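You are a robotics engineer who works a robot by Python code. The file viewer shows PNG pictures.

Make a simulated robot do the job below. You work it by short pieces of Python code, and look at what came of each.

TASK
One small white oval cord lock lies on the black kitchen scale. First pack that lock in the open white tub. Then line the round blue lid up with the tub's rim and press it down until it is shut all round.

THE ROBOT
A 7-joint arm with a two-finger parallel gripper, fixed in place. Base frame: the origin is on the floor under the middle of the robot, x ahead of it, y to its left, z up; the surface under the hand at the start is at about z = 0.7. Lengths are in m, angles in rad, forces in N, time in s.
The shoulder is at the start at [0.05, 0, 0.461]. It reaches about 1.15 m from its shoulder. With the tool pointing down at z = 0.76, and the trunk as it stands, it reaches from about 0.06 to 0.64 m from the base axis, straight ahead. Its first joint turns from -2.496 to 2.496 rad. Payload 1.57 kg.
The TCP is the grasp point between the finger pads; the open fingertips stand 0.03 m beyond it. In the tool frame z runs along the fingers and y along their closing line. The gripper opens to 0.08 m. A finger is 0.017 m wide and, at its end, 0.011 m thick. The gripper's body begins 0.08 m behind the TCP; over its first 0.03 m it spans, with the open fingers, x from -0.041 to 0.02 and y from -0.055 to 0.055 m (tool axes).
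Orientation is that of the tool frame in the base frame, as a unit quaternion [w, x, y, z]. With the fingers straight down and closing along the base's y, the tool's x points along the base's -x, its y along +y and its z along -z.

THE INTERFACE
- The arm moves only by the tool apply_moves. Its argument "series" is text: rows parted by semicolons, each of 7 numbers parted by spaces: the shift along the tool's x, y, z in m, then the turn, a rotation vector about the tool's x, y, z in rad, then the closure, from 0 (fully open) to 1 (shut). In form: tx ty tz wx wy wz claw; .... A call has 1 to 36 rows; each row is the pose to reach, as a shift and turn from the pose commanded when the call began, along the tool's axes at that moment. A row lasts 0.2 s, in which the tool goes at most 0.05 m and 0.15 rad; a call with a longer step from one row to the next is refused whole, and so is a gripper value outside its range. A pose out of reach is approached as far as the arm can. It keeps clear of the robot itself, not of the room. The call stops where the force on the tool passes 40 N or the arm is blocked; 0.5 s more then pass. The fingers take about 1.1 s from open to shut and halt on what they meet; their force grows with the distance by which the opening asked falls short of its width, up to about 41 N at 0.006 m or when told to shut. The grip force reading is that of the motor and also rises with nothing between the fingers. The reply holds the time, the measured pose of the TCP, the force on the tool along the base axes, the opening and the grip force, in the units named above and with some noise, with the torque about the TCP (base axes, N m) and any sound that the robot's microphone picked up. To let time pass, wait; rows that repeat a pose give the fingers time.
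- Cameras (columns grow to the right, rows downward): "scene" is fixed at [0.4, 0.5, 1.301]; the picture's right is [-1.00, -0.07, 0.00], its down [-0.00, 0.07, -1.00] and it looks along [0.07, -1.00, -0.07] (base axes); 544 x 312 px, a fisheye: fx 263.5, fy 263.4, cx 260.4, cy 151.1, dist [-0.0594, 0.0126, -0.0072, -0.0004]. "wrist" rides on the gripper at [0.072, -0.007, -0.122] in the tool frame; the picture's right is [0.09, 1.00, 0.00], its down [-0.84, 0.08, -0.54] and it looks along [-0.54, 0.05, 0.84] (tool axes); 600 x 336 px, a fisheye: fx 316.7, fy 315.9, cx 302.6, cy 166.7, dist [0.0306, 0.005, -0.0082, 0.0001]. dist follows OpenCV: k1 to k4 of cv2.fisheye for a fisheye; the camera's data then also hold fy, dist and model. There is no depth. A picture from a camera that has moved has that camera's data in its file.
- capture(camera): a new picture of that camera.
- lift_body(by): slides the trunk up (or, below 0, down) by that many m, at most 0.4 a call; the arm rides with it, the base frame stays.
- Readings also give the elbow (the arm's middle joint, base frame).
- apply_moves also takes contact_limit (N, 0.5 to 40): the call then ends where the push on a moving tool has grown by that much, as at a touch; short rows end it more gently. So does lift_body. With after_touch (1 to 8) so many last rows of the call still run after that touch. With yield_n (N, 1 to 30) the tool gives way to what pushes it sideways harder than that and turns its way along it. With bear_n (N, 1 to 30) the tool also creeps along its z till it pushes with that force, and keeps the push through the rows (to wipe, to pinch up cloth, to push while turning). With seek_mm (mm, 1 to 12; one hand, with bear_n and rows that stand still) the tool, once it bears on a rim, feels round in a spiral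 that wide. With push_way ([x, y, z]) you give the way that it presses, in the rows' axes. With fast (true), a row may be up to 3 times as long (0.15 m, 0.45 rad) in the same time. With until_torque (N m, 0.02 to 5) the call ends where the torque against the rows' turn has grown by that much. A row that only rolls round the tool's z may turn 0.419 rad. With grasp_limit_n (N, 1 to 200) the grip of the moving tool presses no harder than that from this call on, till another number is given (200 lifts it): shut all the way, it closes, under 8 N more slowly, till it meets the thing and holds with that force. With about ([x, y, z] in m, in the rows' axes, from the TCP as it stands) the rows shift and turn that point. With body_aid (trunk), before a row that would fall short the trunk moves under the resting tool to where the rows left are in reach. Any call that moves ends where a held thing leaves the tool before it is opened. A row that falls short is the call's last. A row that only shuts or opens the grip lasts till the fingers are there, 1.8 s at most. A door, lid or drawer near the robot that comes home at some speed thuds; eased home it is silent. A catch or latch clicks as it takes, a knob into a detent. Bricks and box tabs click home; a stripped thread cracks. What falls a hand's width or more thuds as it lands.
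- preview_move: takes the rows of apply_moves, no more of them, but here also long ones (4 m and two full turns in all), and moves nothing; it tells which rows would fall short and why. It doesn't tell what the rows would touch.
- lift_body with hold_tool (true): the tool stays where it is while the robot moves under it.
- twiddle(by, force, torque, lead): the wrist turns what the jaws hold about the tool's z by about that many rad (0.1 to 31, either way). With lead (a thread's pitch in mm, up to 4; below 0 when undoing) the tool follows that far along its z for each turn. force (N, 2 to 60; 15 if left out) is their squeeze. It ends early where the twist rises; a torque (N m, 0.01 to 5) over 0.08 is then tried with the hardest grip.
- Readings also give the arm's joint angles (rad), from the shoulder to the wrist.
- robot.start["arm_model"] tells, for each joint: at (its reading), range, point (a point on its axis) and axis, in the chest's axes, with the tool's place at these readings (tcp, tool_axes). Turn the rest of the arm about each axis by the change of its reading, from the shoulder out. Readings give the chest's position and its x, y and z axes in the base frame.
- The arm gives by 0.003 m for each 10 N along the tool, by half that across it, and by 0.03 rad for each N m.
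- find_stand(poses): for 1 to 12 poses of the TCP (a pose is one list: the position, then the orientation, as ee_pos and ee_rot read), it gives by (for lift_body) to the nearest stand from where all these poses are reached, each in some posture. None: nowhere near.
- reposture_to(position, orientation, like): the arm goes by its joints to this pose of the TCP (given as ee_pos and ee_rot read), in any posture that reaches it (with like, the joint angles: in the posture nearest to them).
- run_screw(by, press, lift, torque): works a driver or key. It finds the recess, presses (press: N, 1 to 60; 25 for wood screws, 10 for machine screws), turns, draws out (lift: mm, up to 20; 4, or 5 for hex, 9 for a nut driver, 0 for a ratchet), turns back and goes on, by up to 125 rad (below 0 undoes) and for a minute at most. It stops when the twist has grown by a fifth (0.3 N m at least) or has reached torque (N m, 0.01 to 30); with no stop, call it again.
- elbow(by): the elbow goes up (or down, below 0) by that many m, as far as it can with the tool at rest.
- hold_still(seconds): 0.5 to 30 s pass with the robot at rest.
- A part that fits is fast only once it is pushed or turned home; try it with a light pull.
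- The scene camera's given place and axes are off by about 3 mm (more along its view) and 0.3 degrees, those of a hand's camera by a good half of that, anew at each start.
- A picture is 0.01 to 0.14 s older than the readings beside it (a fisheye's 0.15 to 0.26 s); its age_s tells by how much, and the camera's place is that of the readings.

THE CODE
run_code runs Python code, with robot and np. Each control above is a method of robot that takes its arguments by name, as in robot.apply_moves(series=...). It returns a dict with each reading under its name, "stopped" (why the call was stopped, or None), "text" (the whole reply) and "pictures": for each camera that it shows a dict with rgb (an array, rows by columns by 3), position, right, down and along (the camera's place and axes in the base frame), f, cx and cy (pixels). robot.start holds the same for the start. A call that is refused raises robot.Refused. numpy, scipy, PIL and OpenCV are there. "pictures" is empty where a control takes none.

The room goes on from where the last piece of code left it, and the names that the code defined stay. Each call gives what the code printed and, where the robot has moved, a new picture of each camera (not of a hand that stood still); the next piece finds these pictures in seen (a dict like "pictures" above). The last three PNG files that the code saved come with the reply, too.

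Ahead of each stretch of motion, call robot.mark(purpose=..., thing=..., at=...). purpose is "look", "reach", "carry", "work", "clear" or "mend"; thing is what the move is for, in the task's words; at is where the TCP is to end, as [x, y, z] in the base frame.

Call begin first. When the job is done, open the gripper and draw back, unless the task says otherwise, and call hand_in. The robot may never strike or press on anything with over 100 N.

Request:
begin()

```text
The code runs in /workdir/runs/start0.
t: 0.0
ee_pos: [0.5291, -0.0867, 0.7366]
ee_rot: [-0.001, -0.001, 1.0, 0.001]
force: [-0.3, 1.1, -0.5]
torque: [0.02, 0.01, -0.02]
finger_gap: 0.0801
grip_force: 0.0
joint angles: [0.044, 0.098, 0.086, 0.286, -0.166, 0.565, -0.115]
elbow: [0.2917, -0.0621, 1.0258]
trunk travel left (down, up): [-0.181, 0.029]
chest position: [0.0008, 0.0014, 0.5468]
chest axes: [[1.0, 0.0, -0.0014], [0.0, 1.0, -0.0006], [0.0014, 0.0006, 1.0]]
at 0 s; pictures: scene, wrist
```

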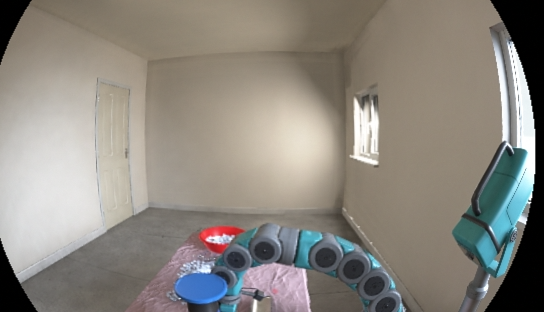

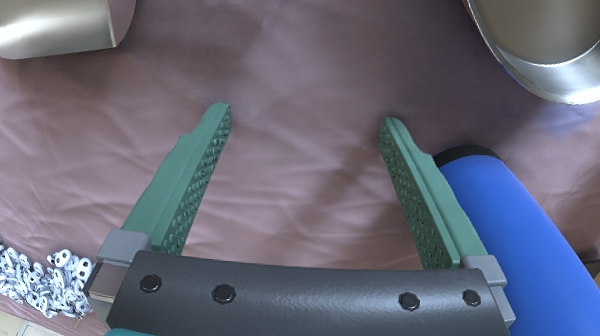

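```python
from PIL import Image
import cv2
s=robot.start
print({k:(v if k not in('pictures','arm_model') else None) for k,v in s.items()})
print(s['arm_model'])
for n,p in s['pictures'].items():
    print(n,{k:v for k,v in p.items() if k!='rgb'})
im=Image.fromarray(s['pictures']['scene']['rgb']).crop((110,200,430,312)).resize((1600,560),Image.LANCZOS);im.save('a.png')
Image.fromarray(s['pictures']['wrist']['rgb']).resize((1500,840),Image.LANCZOS).save('b.png')
```

```text
{'stopped': None, 'text': 't: 0.0\nee_pos: [0.5291, -0.0867, 0.7366]\nee_rot: [-0.001, -0.001, 1.0, 0.001]\nforce: [-0.3, 1.1, -0.5]\ntorque: [0.02, 0.01, -0.02]\nfinger_gap: 0.0801\ngrip_force: 0.0\njoint angles: [0.044, 0.098, 0.086, 0.286, -0.166, 0.565, -0.115]\nelbow: [0.2917, -0.0621, 1.0258]\ntrunk travel left (down, up): [-0.181, 0.029]\nchest position: [0.0008, 0.0014, 0.5468]\nchest axes: [[1.0, 0.0, -0.0014], [0.0, 1.0, -0.0006], [0.0014, 0.0006, 1.0]]', 't': 0.0, 'ee_pos': [0.5291, -0.0867, 0.7366], 'ee_rot': [-0.001, -0.001, 1.0, 0.001], 'force': [-0.3, 1.1, -0.5], 'torque': [0.02, 0.01, -0.02], 'finger_gap': 0.0801, 'grip_force': 0.0, 'joint angles': [0.044, 0.098, 0.086, 0.286, -0.166, 0.565, -0.115], 'elbow': [0.2917, -0.0621, 1.0258], 'trunk travel left (down, up)': [-0.181, 0.029], 'chest position': [0.0008, 0.0014, 0.5468], 'chest axes': [[1.0, 0.0, -0.0014], [0.0, 1.0, -0.0006], [0.0014, 0.0006, 1.0]], 'pictures': None, 'arm_model': None}
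{'at': [0.04363, 0.09861, 0.08622, 0.28606, -0.16616, 0.56531, -0.11519], 'range': [[-2.46091, 2.46091], [-0.41888, 0.64577], [-0.62832, 0.62832], [-0.29671, 0.64577], [-2.86234, 2.86234], [-0.68068, 0.68068], [-3.00197, 3.00197]], 'point': [[0.0493, -0.0003, -0.0847], [0.0702, -0.0013, 0.1426], [0.1115, -0.0094, 0.2801], [0.2894, -0.06, 0.4814], [0.3603, -0.0682, 0.4905], [0.5257, -0.0873, 0.4072], [0.5258, -0.0873, 0.3472]], 'axis': [[0.0014, 0.0006, -1.0], [0.131, 2.9971, 0.0018], [1.9122, -0.0832, -0.5803], [0.371, 3.9278, 0.6594], [0.9854, -0.1143, 0.1262], [0.3453, 2.9801, 0.0026], [0.0015, 0.0007, -1.0]], 'slides': [False, False, False, False, False, False, False], 'tcp': [0.526, -0.0872, 0.1922], 'tool_axes': [[-1.0, 0.0001, -0.0015], [0.0001, 1.0, 0.0007], [0.0015, 0.0007, -1.0]]}
scene {'position': array([0.4  , 0.5  , 1.301]), 'right': array([-0.9975, -0.0706,  0.    ]), 'down': array([-0.0049,  0.0697, -0.9976]), 'along': array([ 0.0704, -0.9951, -0.0699]), 'f': 263.5, 'cx': 260.4, 'cy': 151.1, 'fy': 263.4, 'dist': array([-0.0594,  0.0126, -0.0072, -0.0004]), 'model': 'fisheye', 'age_s': 0.236}
wrist {'position': array([ 0.4576, -0.0934,  0.8598]), 'right': array([-9.340e-02,  9.957e-01,  6.000e-04]), 'down': array([0.8379, 0.0784, 0.5401]), 'along': array([ 0.5378,  0.0509, -0.8415]), 'f': 316.7, 'cx': 302.6, 'cy': 166.7, 'fy': 315.9, 'dist': array([ 0.0306,  0.005 , -0.0082,  0.0001]), 'model': 'fisheye', 'age_s': 0.183}
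at 0 s; pictures: a.png, b.png
```

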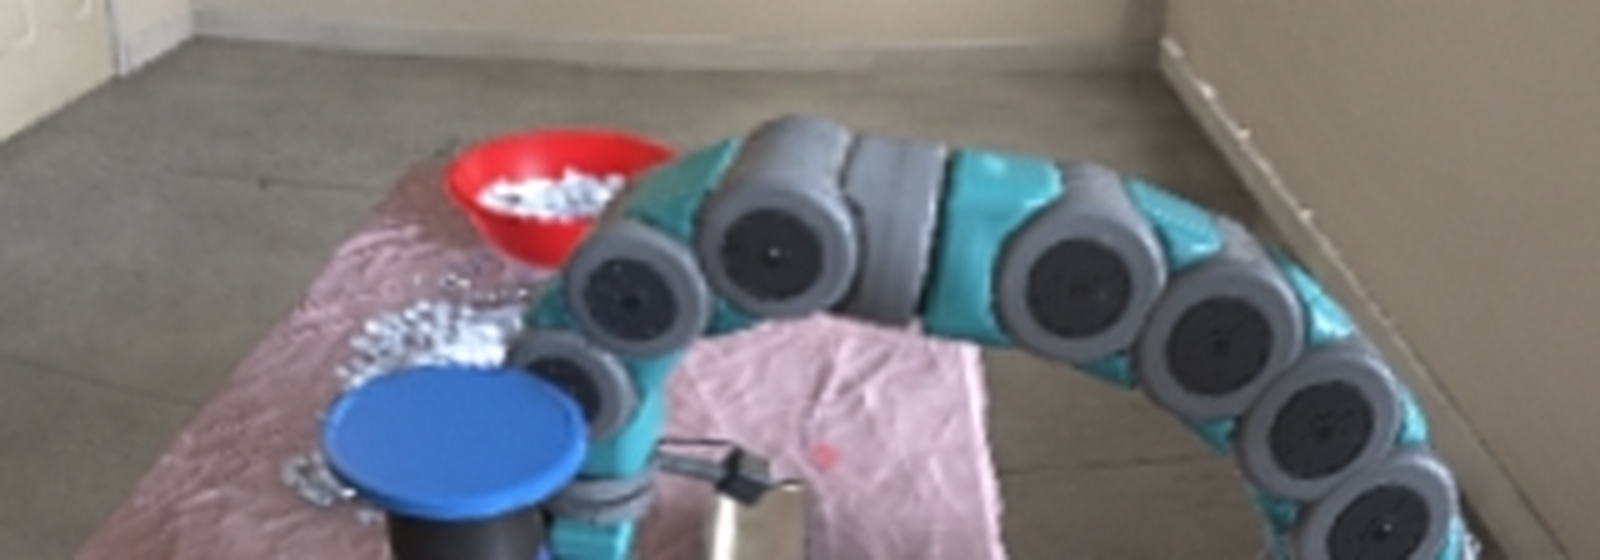

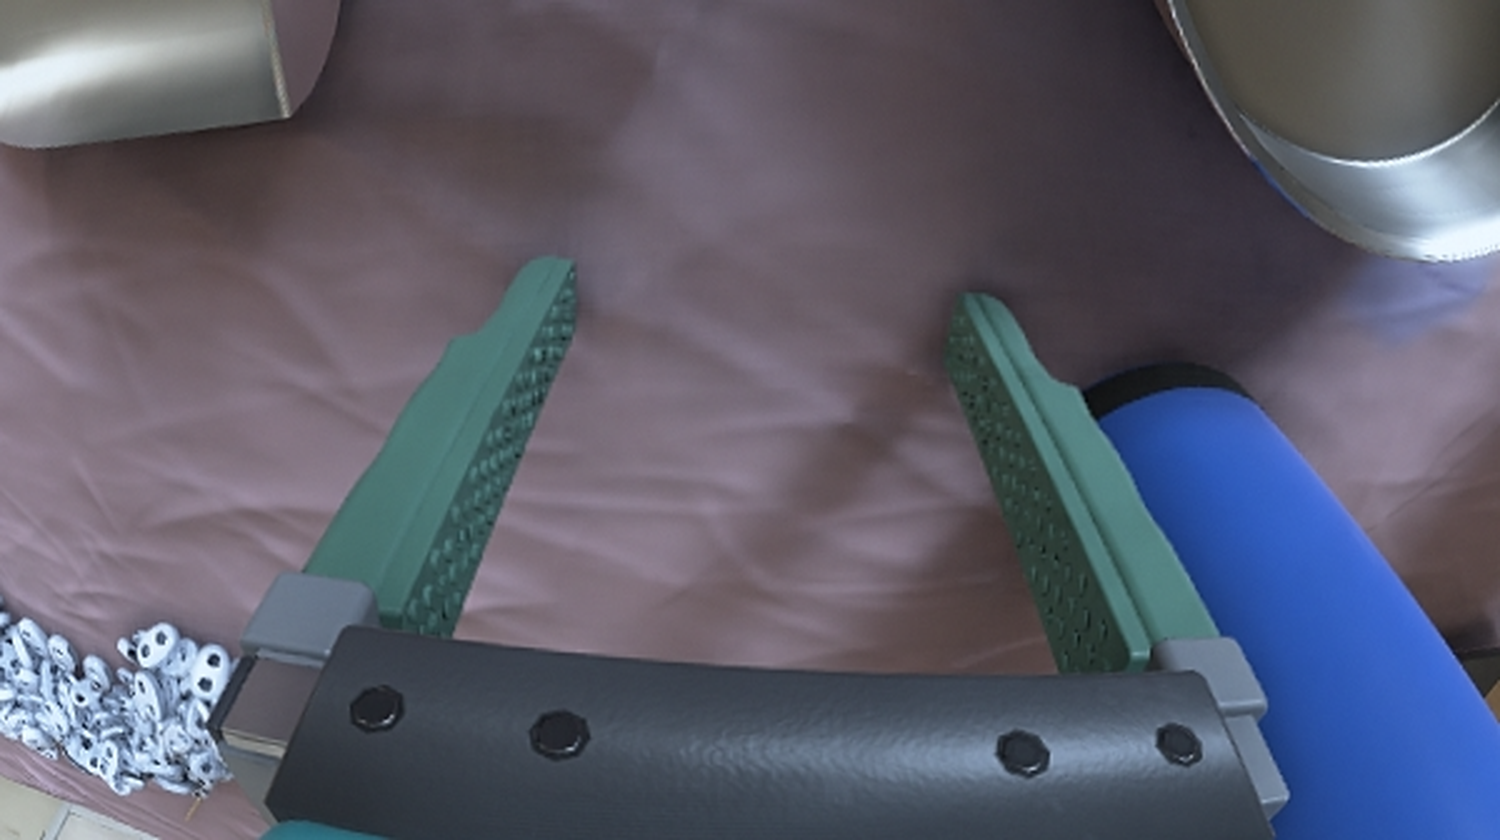

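```python
from scipy.spatial.transform import Rotation as Rot
def ray(p,u,v):
    K=np.array([[p['f'],0,p['cx']],[0,p['fy'],p['cy']],[0,0,1]])
    x=(u-p['cx'])/p['f'];y=(v-p['cy'])/p['fy'];td=np.hypot(x,y);k=p['dist']
    t=td
    for i in range(30):
        f=t*(1+k[0]*t**2+k[1]*t**4+k[2]*t**6+k[3]*t**8)-td
        t-=f/(1+3*k[0]*t**2+5*k[1]*t**4+7*k[2]*t**6+9*k[3]*t**8)
    sc=np.sin(t)/max(td,1e-9)
    d=x*sc*np.array(p['right'])+y*sc*np.array(p['down'])+np.cos(t)*np.array(p['along'])
    return d/np.linalg.norm(d)
def onz(p,u,v,z):
    d=ray(p,u,v);o=np.array(p['position']);return o+d*(z-o[2])/d[2]
def proj(p,X):
    X=np.atleast_2d(X)-np.array(p['position'])
    x=X@p['right'];y=X@p['down'];z=X@p['along'];r=np.hypot(x,y);t=np.arctan2(r,z);k=p['dist']
    td=t*(1+k[0]*t**2+k[1]*t**4+k[2]*t**6+k[3]*t**8)
    return np.stack([p['cx']+p['f']*td*x/np.maximum(r,1e-9),p['cy']+p['fy']*td*y/np.maximum(r,1e-9)],1)
def tri(obs):
    A=np.zeros((3,3));b=np.zeros(3)
    for p,u,v in obs:
        d=ray(p,u,v);M=np.eye(3)-np.outer(d,d);A+=M;b+=M@np.array(p['position'])
    X=np.linalg.solve(A,b)
    return X,[np.round(proj(p,X)[0]-[u,v],1) for p,u,v in obs]
def crop(p,box,sc,name):
    Image.fromarray(p['rgb']).crop(box).resize((int((box[2]-box[0])*sc),int((box[3]-box[1])*sc)),Image.BICUBIC).save(name)
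np.set_printoptions(precision=4,suppress=True)
S0=s['pictures']['scene'];W0=s['pictures']['wrist']
for nm,uv in dict(bottle=(470,150),pan=(570,100),steel=(115,46),locks=(60,258)).items(): print(nm,onz(W0,*uv,0.7))
for z in (0.7,0.8,0.85,0.9,0.95,1.0):
    a=onz(S0,175,288,z);b=onz(S0,227,288,z);print(z,a,b,np.linalg.norm(a-b))
print(onz(S0,310,311,0.7),onz(S0,125,311,0.7),onz(S0,260,311,0.7))
```

```text
bottle [0.5373 0.0206 0.7   ]
pan [0.4902 0.0893 0.7   ]
steel [ 0.4907 -0.1937  0.7   ]
locks [ 0.6893 -0.3129  0.7   ]
0.7 [ 0.7957 -0.3152  0.7   ] [ 0.5928 -0.3646  0.7   ] 0.20883822962705095
0.8 [ 0.7299 -0.1796  0.8   ] [ 0.5607 -0.2207  0.8   ] 0.1740897721183902
0.85 [ 0.6969 -0.1118  0.85  ] [ 0.5447 -0.1488  0.85  ] 0.15671554336406
0.9 [ 0.664 -0.044  0.9  ] [ 0.5286 -0.0769  0.9   ] 0.13934131460972946
0.95 [0.6311 0.0239 0.95  ] [ 0.5126 -0.005   0.95  ] 0.12196708585539924
1.0 [0.5982 0.0917 1.    ] [0.4966 0.067  1.    ] 0.1045928571010688
[ 0.2805 -0.2255  0.7   ] [ 0.9135 -0.0958  0.7   ] [ 0.4527 -0.2258  0.7   ]
at 0 s; pictures: none, as the robot has not moved
```

```python
from scipy.interpolate import PchipInterpolator, CubicSpline
last=s
def R_of(q): return Rot.from_quat([q[1],q[2],q[3],q[0]])
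def q_of(R): q=R.as_quat(); return [q[3],q[0],q[1],q[2]]
DOWN=Rot.from_matrix(np.array([[-1,0,0],[0,1,0],[0,0,-1.]]))
def cur(): return np.array(last['ee_pos']),R_of(last['ee_rot'])
claw_now=0.0
def path(wps,step=0.04,astep=0.12,ease=True,nmin=2,start=None):
    # wps: list of (pos,R,claw); smooth spline through them
    p0,R0=cur() if start is None else start[:2]
    c0=claw_now if start is None else start[2]
    P=[np.r_[p0,0,0,0,c0]]
    for p,R,c in wps: P.append(np.r_[p,(R0.inv()*R).as_rotvec(),c])
    P=np.array(P)
    d=np.maximum(np.linalg.norm(np.diff(P[:,:3],axis=0),axis=1)/step,np.linalg.norm(np.diff(P[:,3:6],axis=0),axis=1)/astep)
    d=np.maximum(d,1e-3)
    T=np.r_[0,np.cumsum(d)];f=PchipInterpolator(T,P)
    n=max(nmin,int(np.ceil(T[-1]))+(2 if ease else 0))
    while True:
        w=np.ones(n)
        if ease and n>=4: w[0]=w[-1]=0.35;w[1]=w[-2]=0.75
        tt=np.cumsum(w)/w.sum()*T[-1]
        Q=f(tt);QQ=np.vstack([P[0],Q])
        if np.linalg.norm(np.diff(QQ[:,:3],axis=0),axis=1).max()<0.049 and np.linalg.norm(np.diff(QQ[:,3:6],axis=0),axis=1).max()<0.147: break
        n+=1
    return [(q[:3],R0*Rot.from_rotvec(q[3:6]),float(np.clip(q[6],0,1))) for q in Q]
def rows(poses):
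    p0,R0=cur()
    return '; '.join(' '.join('%.5f'%x for x in np.r_[R0.inv().apply(np.array(p)-p0),(R0.inv()*R).as_rotvec(),c]) for p,R,c in poses)
def go(poses,**kw):
    global last,claw_now
    r=robot.apply_moves(series=rows(poses),**kw);last=r;claw_now=poses[-1][2];print(r['text']);return r
def pv(poses): print(robot.preview_move(series=rows(poses))['text'])
ps=path([([0.52,-0.094,0.785],DOWN,0),([0.48,-0.098,0.835],DOWN,0),([0.40,-0.08,0.92],DOWN,0),([0.31,-0.02,0.98],DOWN,0)])
print(len(ps));pv(ps)
for z in (0.8,0.9,0.95,1.0,1.05):
    print(z,[robot.find_stand(poses=[[x,0,z]+q_of(DOWN)])['text'][:60] for x in (0.25,0.35,0.45,0.55)])
crop(S0,(165,262,305,312),11,'a.png')
```

```text
11
would fall short: row 5, 6, 7, 8, 9, 10, 11 (row 5: joint 6 at its end (1 is at the shoulder); short by 0.025 m and 0.0 rad; no clear posture reaches the last pose from here; it does with the tool turned by [0.367, -0.367, 0.0] rad about the base axes; with body_aid the robot looks for a place from which the rows are in reach)
0.8 ['by: 0.0', 'by: 0.0', 'by: 0.0', 'by: 0.0']
0.9 ['by: None', 'by: None', 'by: None', 'by: None']
0.95 ['by: None', 'by: None', 'by: None', 'by: None']
1.0 ['by: None', 'by: None', 'by: None', 'by: None']
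1.05 ['by: None', 'by: None', 'by: None', 'by: None']
at 0 s; pictures: scene, wrist, a.png
```

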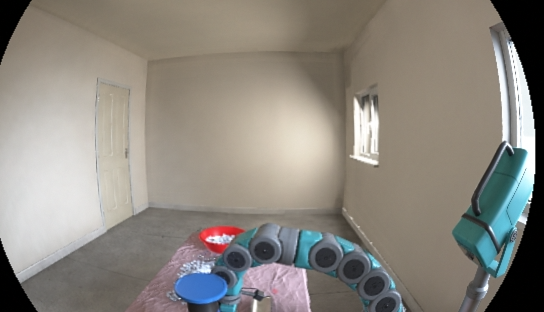

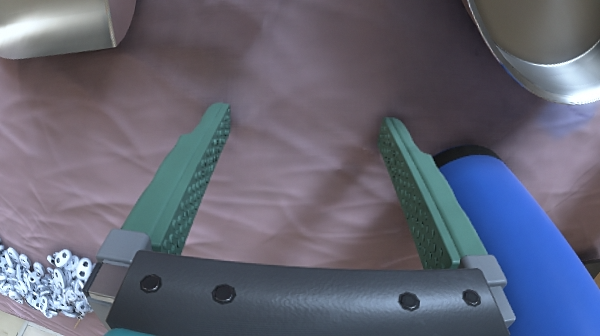

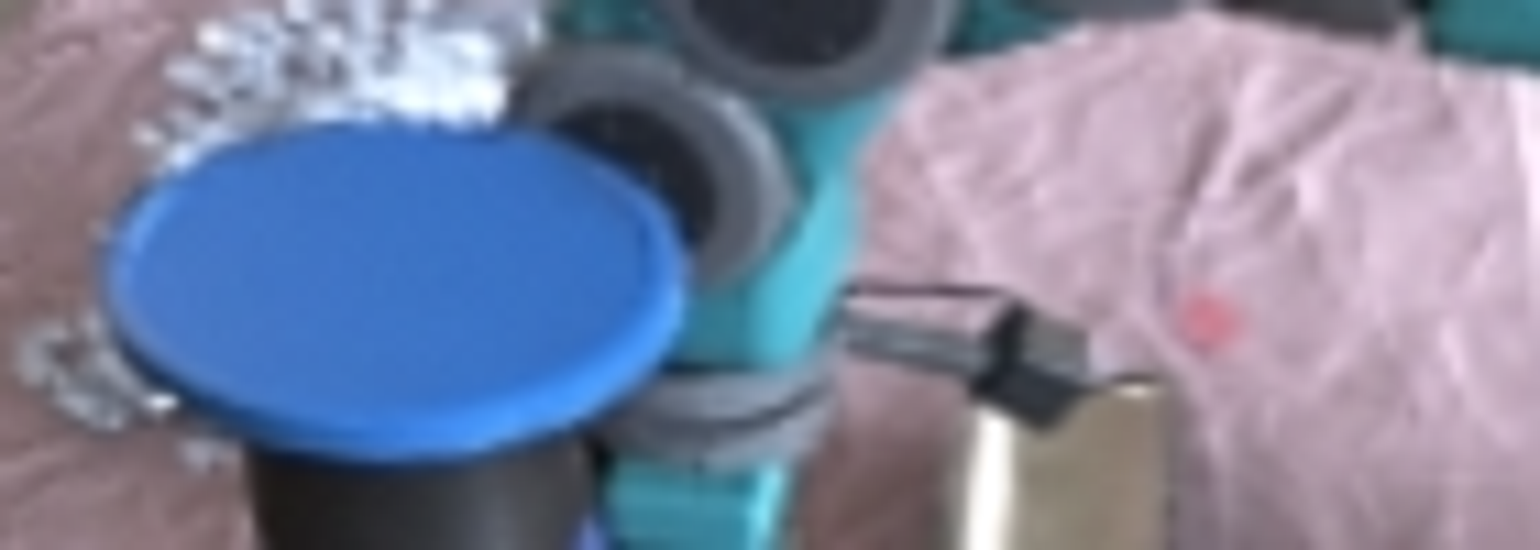

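```python
import time
def fs(p,R):
    return robot.find_stand(poses=[list(map(float,p))+list(map(float,q_of(R)))]).get('by')
def RZ(a): return Rot.from_rotvec([0,0,a])
def RY(a): return Rot.from_rotvec([0,a,0])
def RX(a): return Rot.from_rotvec([a,0,0])
t0=time.time()
for tilt in (0,20,40,60,75,90):
    print('tilt',tilt)
    for z in (0.78,0.83,0.87,0.92,0.97):
        print(z,[fs([x,0,z],RY(-np.radians(tilt))*DOWN) for x in (0.3,0.4,0.5,0.6)])
    if time.time()-t0>60: break
print(time.time()-t0)
for uv in [(265,250),(236,259),(222,278),(326,257),(353,269),(374,286),(386,306)]:
    d=ray(S0,*uv);o=S0['position']
    # plane of the near side of the arm
    n=np.array([0.115,0.993,0]);c=n@np.array([0.5257,-0.0873,0])+0.04
    print(uv,o+d*(c-n@o)/(n@d))
```

```text
tilt 0
0.78 [0.0, 0.0, 0.0, 0.0]
0.83 [0.0, 0.0, 0.0, None]
0.87 [None, None, None, None]
0.92 [None, None, None, None]
0.97 [None, None, None, None]
tilt 20
0.78 [0.0, 0.0, 0.0, 0.0]
0.83 [0.0, 0.0, 0.0, 0.0]
0.87 [0.0, 0.0, 0.0, 0.0]
0.92 [0.0, 0.0, 0.0, 0.0]
0.97 [0.0, 0.0, None, None]
tilt 40
0.78 [0.0, 0.0, 0.0, 0.0]
0.83 [0.0, 0.0, 0.0, 0.0]
0.87 [0.0, 0.0, 0.0, 0.0]
0.92 [0.0, 0.0, 0.0, 0.0]
0.97 [0.0, 0.0, 0.0, 0.0]
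tilt 60
0.78 [-0.1, -0.1, 0.0, 0.0]
0.83 [0.0, 0.0, 0.0, 0.0]
0.87 [0.0, 0.0, 0.0, 0.0]
0.92 [0.0, 0.0, 0.0, 0.0]
0.97 [0.0, 0.0, 0.0, 0.0]
tilt 75
0.78 [None, None, -0.1, 0.0]
0.83 [-0.1, -0.1, -0.1, 0.0]
0.87 [-0.1, -0.1, 0.0, 0.0]
0.92 [0.0, 0.0, 0.0, 0.0]
0.97 [0.0, 0.0, 0.0, 0.0]
tilt 90
0.78 [None, None, None, -0.1]
0.83 [None, None, -0.1, -0.1]
0.87 [-0.1, -0.1, -0.1, 0.0]
0.92 [-0.1, -0.1, 0.0, 0.0]
0.97 [0.0, 0.0, 0.0, 0.0]
14.404348850250244
(265, 250) [ 0.4276 -0.0357  1.0429]
(236, 259) [ 0.4952 -0.0435  1.0117]
(222, 278) [ 0.533  -0.0479  0.9506]
(326, 257) [ 0.2919 -0.0199  1.0311]
(353, 269) [ 0.2259 -0.0123  0.9981]
(374, 286) [ 0.1649 -0.0052  0.9451]
(386, 306) [0.1167 0.0003 0.8744]
at 0 s; pictures: scene, wrist
```

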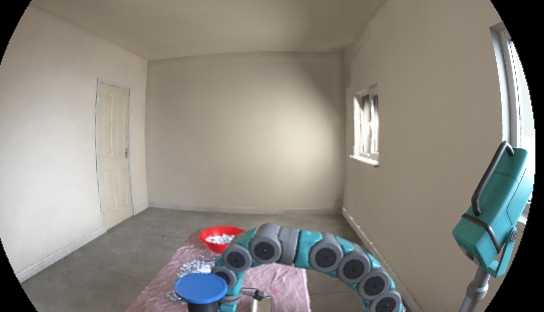

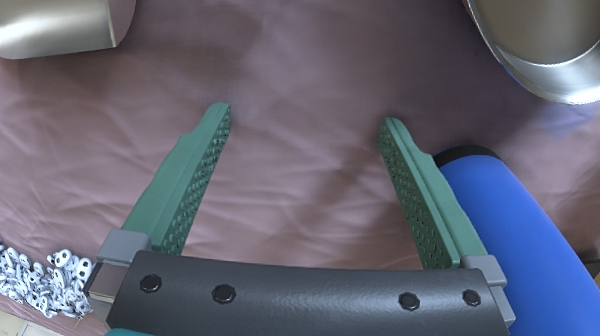

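```python
from scipy.optimize import least_squares
def rx(a): c,s_=np.cos(a),np.sin(a);return np.array([[1,0,0],[0,c,-s_],[0,s_,c]])
def ry(a): c,s_=np.cos(a),np.sin(a);return np.array([[c,0,s_],[0,1,0],[-s_,0,c]])
def rz(a): c,s_=np.cos(a),np.sin(a);return np.array([[c,-s_,0],[s_,c,0],[0,0,1]])
def fk(q,L,chest=np.zeros(3)):
    p=chest+np.array([0.0493,-0.0003,-0.0847]);R=ry(0)@rz(-q[0]);pts=[p.copy()]
    def adv(l):
        nonlocal p
        p=p+R[:,2]*l;pts.append(p.copy())
    adv(L[0]);R=R@ry(q[1]);adv(L[1]);R=R@ry(q[1]);adv(L[1]);R=R@ry(q[1])   #3
    adv(L[2]);R=R@rx(q[2]);adv(L[3]);R=R@rx(q[2])  #5
    adv(L[4]);R=R@ry(q[3])
    for i in range(3): adv(L[5]);R=R@ry(q[3])  #9
    adv(L[6]);R=R@rz(q[4]) #10
    adv(L[7]);R=R@ry(q[5])
    for i in range(2): adv(L[8]);R=R@ry(q[5]) #13
    adv(L[9]);R=R@rz(q[6]) #14
    adv(L[10])
    return np.array(pts),R
am=s['arm_model'];L0=np.array([0.087,0.071,0.072,0.072,0.07,0.075,0.072,0.065,0.072,0.06,0.155])
tg=np.array(am['point']+[am['tcp']])
def res(L):
    pts,R=fk(am['at'],L);return np.r_[(pts[[0,3,5,9,10,13,14,15]]-tg).ravel(),0.02*(L-L0)]
r=least_squares(res,L0);LL=r.x;print(LL,np.abs(r.fun).max());print(fk(am['at'],LL)[1])
T17=RZ(-0.0)*RY(-np.radians(17))*DOWN
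ps=path([([0.518,-0.095,0.79],DOWN,0),([0.465,-0.103,0.85],RY(-np.radians(5))*DOWN,0),([0.40,-0.098,0.90],RY(-np.radians(13))*DOWN,0),([0.29,-0.05,0.93],T17,0)])
print(len(ps));pv(ps)
```

```text
[0.0878 0.0706 0.0695 0.0745 0.0729 0.0717 0.0719 0.0638 0.0717 0.06
 0.155 ] 0.00020896574485884667
[[-1.      0.     -0.0003]
 [ 0.      1.      0.0001]
 [ 0.0003  0.0001 -1.    ]]
11
every row is in reach
at 0 s; pictures: scene, wrist
```

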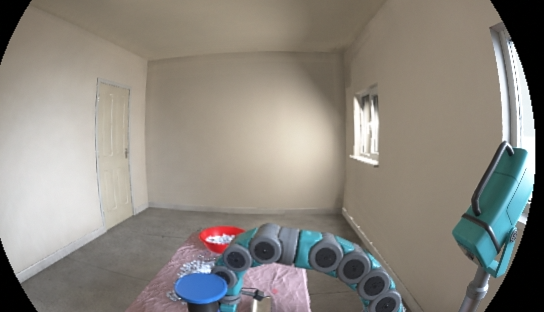

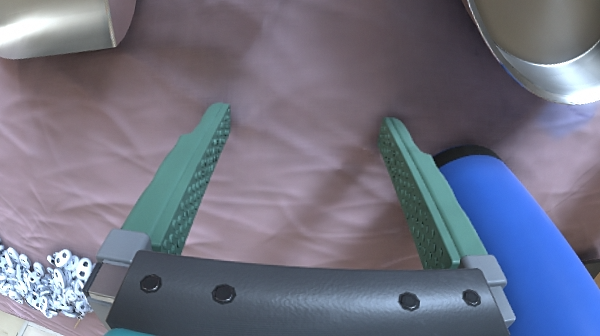

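```python
robot.mark(purpose="look",thing="black kitchen scale and white tub",at=[0.29,-0.05,0.93])
r=go(ps)
```

```text
t: 3.1
ee_pos: [0.2888, -0.048, 0.9299]
ee_rot: [0.148, 0.002, 0.989, -0.001]
force: [-0.8, -0.1, -0.6]
torque: [0.01, -0.02, 0.02]
finger_gap: 0.0801
grip_force: 0.0
joint angles: [0.051, -0.127, 0.058, 0.314, -0.11, 0.656, -0.079]
elbow: [-0.0064, -0.0291, 1.0896]
joints allow a turn about the tool's z of: [0.698, -3.316]
trunk travel left (down, up): [-0.181, 0.029]
chest position: [-0.0007, 0.0006, 0.5464]
chest axes: [[1.0, 0.0, 0.0006], [0.0, 1.0, -0.0008], [-0.0006, 0.0008, 1.0]]
at 3 s; pictures: scene, wrist
```

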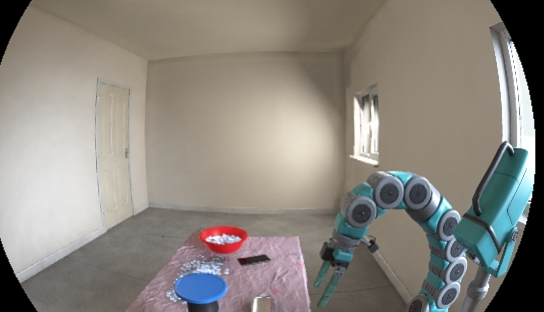

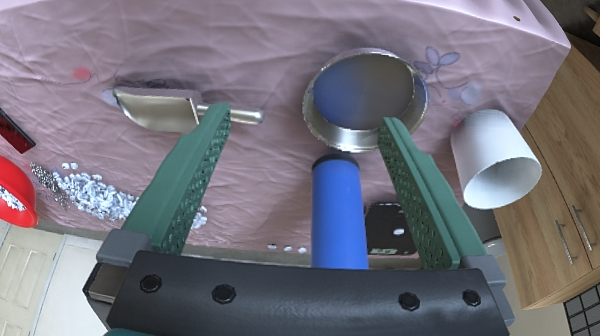

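```python
def cap(cam='wrist',n=4):
    ps_=[robot.capture(camera=cam)['pictures'][cam] for i in range(n)]
    p=dict(ps_[-1]);p['rgb']=np.mean([x['rgb'].astype(float) for x in ps_],0).round().astype(np.uint8)
    for k in('position','right','down','along'): p[k]=np.mean([x[k] for x in ps_],0)
    return p
W1=cap();S1=cap('scene')
print({k:v for k,v in W1.items() if k!='rgb'})
crop(W1,(290,30,570,290),5,'a.png');crop(S1,(165,262,285,312),12,'b.png')
for nm,uv,z in [('lock',(398,231),0.72),('scaleA',(367,205),0.72),('scaleB',(368,257),0.72),('scaleC',(415,254),0.72),('bottle',(335,153),0.7),('tubbase',(490,109),0.7),('pan',(365,48),0.73),('pan',(355,153),0.74)]: print(nm,onz(W1,*uv,z))
for z in (0.8,0.82,0.85):
    print(z,[onz(W1,*uv,z) for uv in [(464,196),(541,166),(505,160),(500,207)]])
```

```text
{'position': array([ 0.1846, -0.0547,  1.026 ]), 'right': array([-0.0833,  0.9961, -0.028 ]), 'down': array([0.6421, 0.0752, 0.7629]), 'along': array([ 0.7621,  0.0455, -0.6459]), 'f': 316.7, 'cx': 302.6, 'cy': 166.7, 'fy': 315.9, 'dist': array([ 0.0306,  0.005 , -0.0082,  0.0001]), 'model': 'fisheye', 'age_s': 0.187}
lock [0.726  0.1775 0.72  ]
scaleA [0.6368 0.0884 0.72  ]
scaleB [0.8574 0.1479 0.72  ]
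scaleC [0.8364 0.2602 0.72  ]
bottle [0.5314 0.0144 0.7   ]
tubbase [0.4118 0.222  0.7   ]
pan [0.3363 0.0145 0.73  ]
pan [0.4857 0.0325 0.74  ]
0.8 [array([0.4865, 0.1797, 0.8   ]), array([0.4142, 0.2658, 0.8   ]), array([0.4108, 0.2   , 0.8   ]), array([0.5091, 0.2573, 0.8   ])]
0.82 [array([0.4598, 0.159 , 0.82  ]), array([0.3939, 0.2375, 0.82  ]), array([0.3908, 0.1775, 0.82  ]), array([0.4804, 0.2297, 0.82  ])]
0.85 [array([0.4197, 0.1278, 0.85  ]), array([0.3634, 0.1949, 0.85  ]), array([0.3608, 0.1437, 0.85  ]), array([0.4373, 0.1883, 0.85  ])]
at 3 s; pictures: a.png, b.png
```

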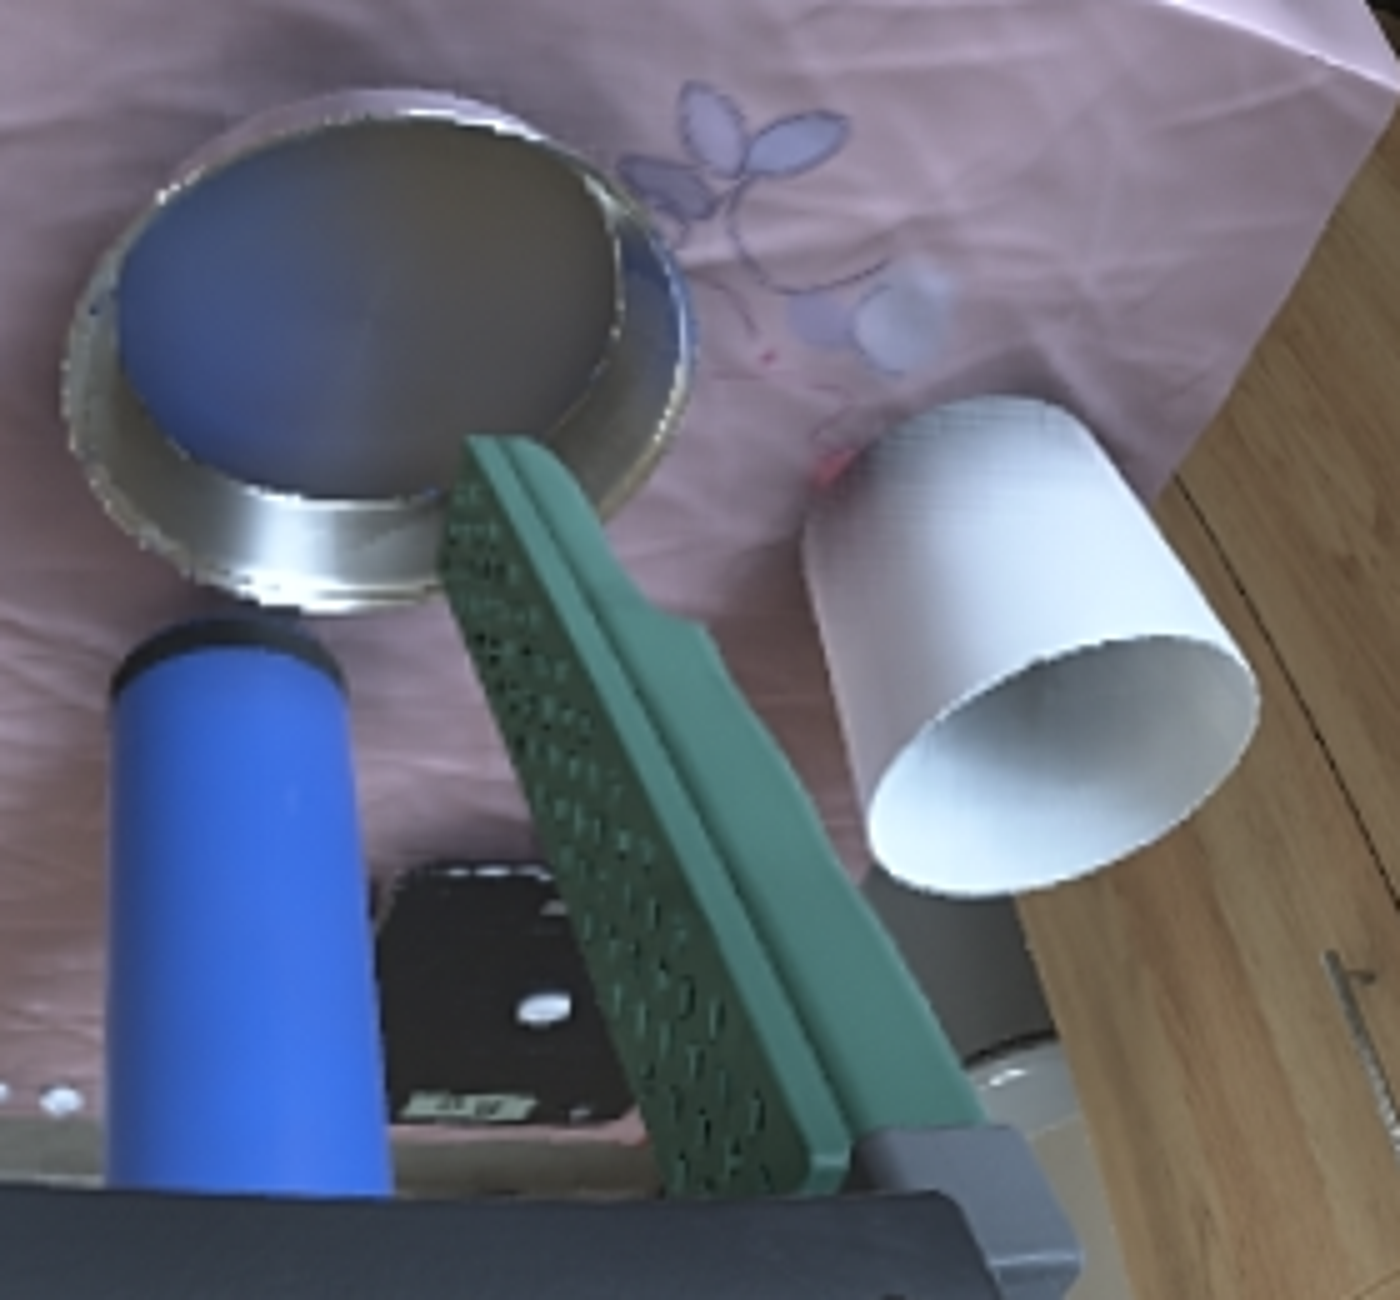

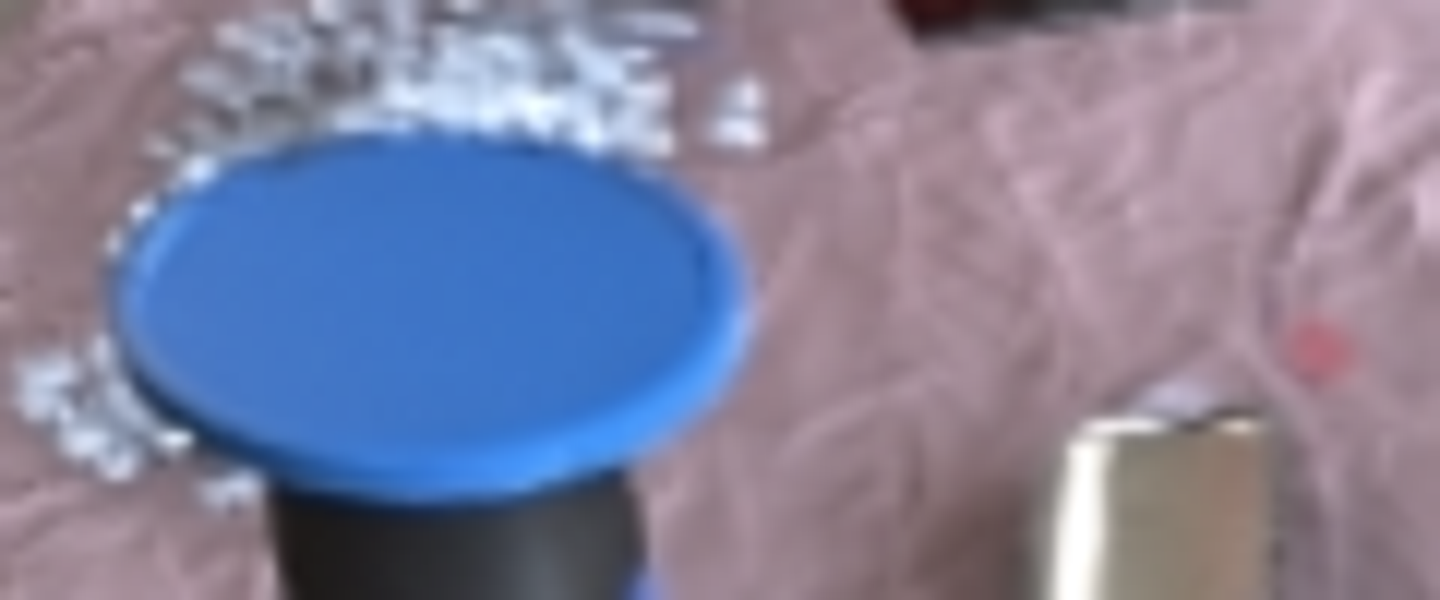

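```python
print('red spot',tri([(S1,165+1322/12-.5,262+352/12-.5),(W1,82,74)]))
crop(W1,(0,40,280,240),5,'a.png')
def uncrop(pts,box,sc): return np.array([[box[0]+x/sc-.5,box[1]+y/sc-.5] for x,y in pts])
def fitcirc(p,uv,z):
    X=np.array([onz(p,u,v,z) for u,v in uv])[:,:2]
    r=least_squares(lambda c:np.linalg.norm(X-c[:2],axis=1)-c[2],np.r_[X.mean(0),0.05]);return r.x,np.abs(r.fun).max()
B=(290,30)
rim=uncrop([(868,840),(880,800),(930,728),(1000,680),(1080,645),(1160,635),(1230,655),(1259,705),(1235,770),(1170,832),(1080,878),(980,897),(900,880)],B,5)
base=uncrop([(805,525),(830,478),(880,430),(940,402),(1000,394),(1055,403)],B,5)
for z in (0.79,0.8,0.81,0.82): print('rim',z,fitcirc(W1,rim,z))
for z in (0.69,0.7): print('base',z,fitcirc(W1,base,z))
bb=uncrop([(110,690),(130,655),(180,625),(230,617),(290,628),(335,660),(347,690)],B,5)
print('bottle',fitcirc(W1,bb,0.7))
for uv in uncrop([(110,720),(105,1170),(352,730),(390,1170)],B,5):
    d=ray(W1,*uv);print(np.degrees(np.arctan2(d[1],d[0])))
for uv in [(1270/2.5,425/2.5),(1490/2.5,700/2.5)]:
    d=ray(W0,*uv);print(np.degrees(np.arctan2(d[1],d[0])))
bb0=uncrop([(1088,388),(1130,368),(1180,363),(1225,373),(1250,398)],(0,0),2.5)
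print([onz(W0,*uv,0.7) for uv in bb0])
lid=uncrop([(112,300),(140,225),(220,170),(330,137),(450,130),(580,155),(690,205),(745,280),(700,380),(560,455),(400,472),(250,440),(150,370)],(165,262),12)
for z in (0.94,0.95,0.96,0.97): print('lid',z,fitcirc(S1,lid,z))
```

```text
red spot (array([ 0.405 , -0.3559,  0.702 ]), [array([0.2, 0.4]), array([-0.9,  1.1])])
rim 0.79 (array([0.4705, 0.2413, 0.0599]), np.float64(0.0012406838680420196))
rim 0.8 (array([0.4584, 0.2288, 0.0573]), np.float64(0.0011881125171713108))
rim 0.81 (array([0.4463, 0.2162, 0.0548]), np.float64(0.0011355411665717255))
rim 0.82 (array([0.4342, 0.2037, 0.0523]), np.float64(0.0010829698157532597))
base 0.69 (array([0.4673, 0.238 , 0.0511]), np.float64(0.000599415966106652))
base 0.7 (array([0.4589, 0.2293, 0.0496]), np.float64(0.0005815762053731216))
bottle (array([0.5691, 0.0206, 0.038 ]), np.float64(0.0003143847747590564))
5.546588843091911
5.625282935566048
16.713307390658397
16.566439655080153
58.92972664804846
59.441407099113
[array([ 0.5433, -0.0033,  0.7   ]), array([0.5365, 0.0064, 0.7   ]), array([0.5335, 0.0202, 0.7   ]), array([0.5347, 0.0352, 0.7   ]), array([0.5411, 0.0468, 0.7   ])]
lid 0.94 (array([ 0.5826, -0.0178,  0.0653]), np.float64(0.0026430945428016217))
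lid 0.95 (array([ 0.5776, -0.0034,  0.0635]), np.float64(0.0025698786268869567))
lid 0.96 (array([0.5725, 0.0109, 0.0617]), np.float64(0.0024966627363706972))
lid 0.97 (array([0.5675, 0.0253, 0.0599]), np.float64(0.002423446820269008))
at 3 s; pictures: a.png
```

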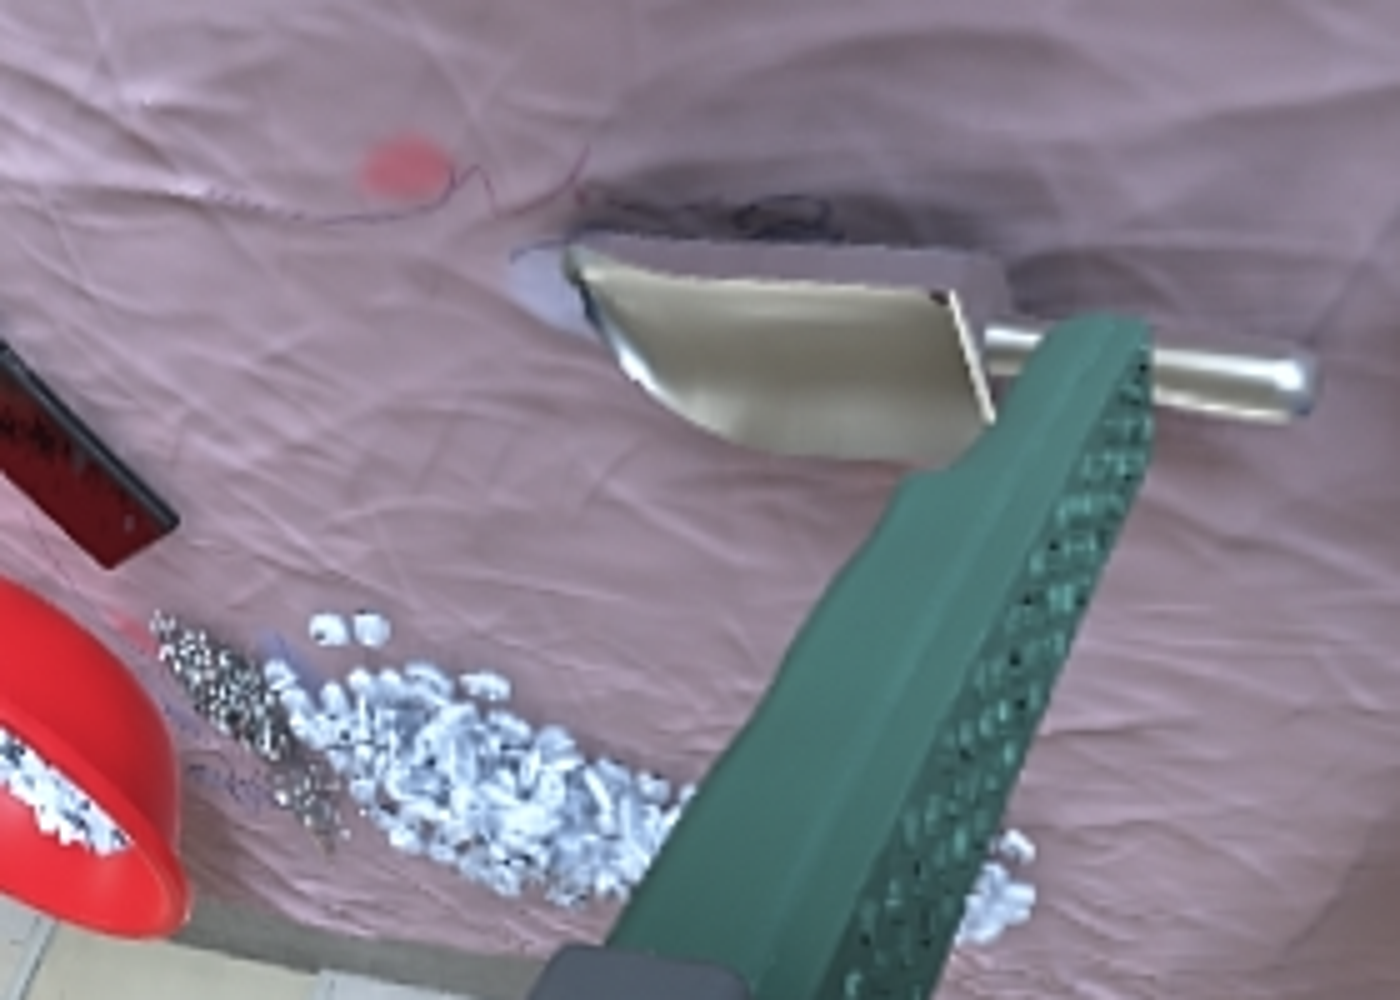

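```python
rng=np.array(am['range'])
def ik(p,R,q0,chest,w=np.ones(7),reg=0.01):
    Rm=R.as_matrix()
    def res(q):
        pts,Rq=fk(q,LL,chest)
        return np.r_[pts[-1]-p,0.3*Rot.from_matrix(Rm.T@Rq).as_rotvec(),reg*w*(q-q0)]
    r=least_squares(res,np.clip(q0,rng[:,0]+1e-4,rng[:,1]-1e-4),bounds=(rng[:,0],rng[:,1]))
    return r.x,np.linalg.norm(r.fun[:6])
ch=np.array(last['chest position'])
pts,R=fk(last['joint angles'],LL,ch);print(pts[-1],pts[9],last['ee_pos'],last['elbow'])
for w in (np.ones(7),np.array([1,3,2,4,1,3,1.])):
    q=np.array(am['at'])
    for p,R,c in ps: q,e=ik(p,R,q,ch,w,0.003)
    print(q,e)
print(last['joint angles'])
LID=np.array([0.569,0.021,0.967]);TUB=np.array([0.459,0.229,0.80])
def dcyl(P,c,r,z0,z1):
    dr=np.maximum(np.linalg.norm(P[:,:2]-c[:2],axis=1)-r,0);dz=np.maximum(np.maximum(z0-P[:,2],P[:,2]-z1),0);return np.hypot(dr,dz)
def dense(pts):
    return np.vstack([np.linspace(a,b,5) for a,b in zip(pts[:-1],pts[1:])])
def handpts(p,R,gap=0.08):
    L=[[x,y,z] for x in(-0.041,-0.01,0.02) for y in(-0.055,-0.03,0,0.03,0.055) for z in(-0.08,-0.11,-0.14)]
    L+=[[0.072+x,-0.007+y,-0.122+z] for x in(-0.02,0.02) for y in(-0.025,0.025) for z in(-0.025,0.01)]
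    return p+R.apply(L)
def fingpts(p,R,gap):
    return p+R.apply([[x,sg*(gap/2+y),z] for x in(-0.0085,0.0085) for sg in(1,-1) for y in (0,0.011) for z in(0.03,0,-0.04)])
def check(poses,q=None,chest=None,w=np.ones(7),lid=True):
    q=np.array(last['joint angles']) if q is None else q
    chest=np.array(last['chest position']) if chest is None else chest
    for p,R,c in poses:
        q,e=ik(p,R,q,chest,w,0.003);pts,_=fk(q,LL,chest);A=dense(pts[:15]);H=handpts(p,R);F=fingpts(p,R,0.08*(1-c))
        def d(P): return min(dcyl(P,LID,0.061,0.955,0.968).min() if lid else 9,dcyl(P,LID,0.038,0.7,0.96).min())
        def dt(P): return dcyl(P,TUB,0.058,0.7,0.8).min()
        def dtab(P): return np.hypot(np.maximum(0.27-P[:,0],0),np.maximum(P[:,2]-0.7,0)).min()
        print(np.round(p,3),np.round(q,2),'e%.3f | lid arm %.3f hand %.3f fing %.3f | tub arm %.3f hand %.3f fing %.3f | table arm %.3f hand %.3f'%(e,d(A)-0.05,d(H),d(F),dt(A)-0.05,dt(H),dt(F),dtab(A)-0.055,dtab(H)))
    return q
print([onz(W1,*uv,0.7) for uv in [(570,47),(522,130),(480,14)]])
for tl in (10,15,20,25):
  for sd in (0,10,15):
    R=RZ(np.radians(15))*RX(-np.radians(sd))*RY(-np.radians(tl))*DOWN
    print(tl,sd,R.apply([0,0,1]),[ (np.round(ik(np.array([0.726,0.178,0.722])-R.apply([0,0,0.03])+[0,0,dz],R,np.array(am['at']),ch,reg=0.001)[1],3)) for dz in (0,0.05)])
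crop(W1,(375,215,420,245),30,'a.png')
```

```text
[ 0.2879 -0.0487  0.9316] [-0.0088 -0.029   1.0893] [0.2888, -0.048, 0.9299] [-0.0064, -0.0291, 1.0896]
[ 0.0503 -0.1262  0.0605  0.3153 -0.1145  0.6537 -0.0819] 6.92000148406582e-07
[ 0.0765 -0.1256  0.0551  0.3154 -0.0947  0.6532 -0.1002] 1.9678792077510848e-06
[0.051, -0.127, 0.058, 0.314, -0.11, 0.656, -0.079]
[array([0.2852, 0.2973, 0.7   ]), array([0.44  , 0.3034, 0.7   ]), array([0.2822, 0.1434, 0.7   ])]
10 0 [ 0.1677  0.0449 -0.9848] [np.float64(0.007), np.float64(0.03)]
10 10 [ 0.212  -0.1202 -0.9698] [np.float64(0.006), np.float64(0.029)]
10 15 [ 0.2337 -0.2013 -0.9513] [np.float64(0.005), np.float64(0.027)]
15 0 [ 0.25    0.067  -0.9659] [np.float64(0.0), np.float64(0.009)]
15 10 [ 0.2934 -0.095  -0.9513] [np.float64(0.0), np.float64(0.008)]
15 15 [ 0.3147 -0.1745 -0.933 ] [np.float64(0.0), np.float64(0.007)]
20 0 [ 0.3304  0.0885 -0.9397] [np.float64(0.0), np.float64(0.0)]
20 10 [ 0.3726 -0.0691 -0.9254] [np.float64(0.0), np.float64(0.0)]
20 15 [ 0.3933 -0.1464 -0.9077] [np.float64(0.0), np.float64(0.0)]
25 0 [ 0.4082  0.1094 -0.9063] [np.float64(0.0), np.float64(0.0)]
25 10 [ 0.449  -0.0426 -0.8925] [np.float64(0.0), np.float64(0.0)]
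25 15 [ 0.4689 -0.1172 -0.8754] [np.float64(0.0), np.float64(0.0)]
at 3 s; pictures: a.png
```

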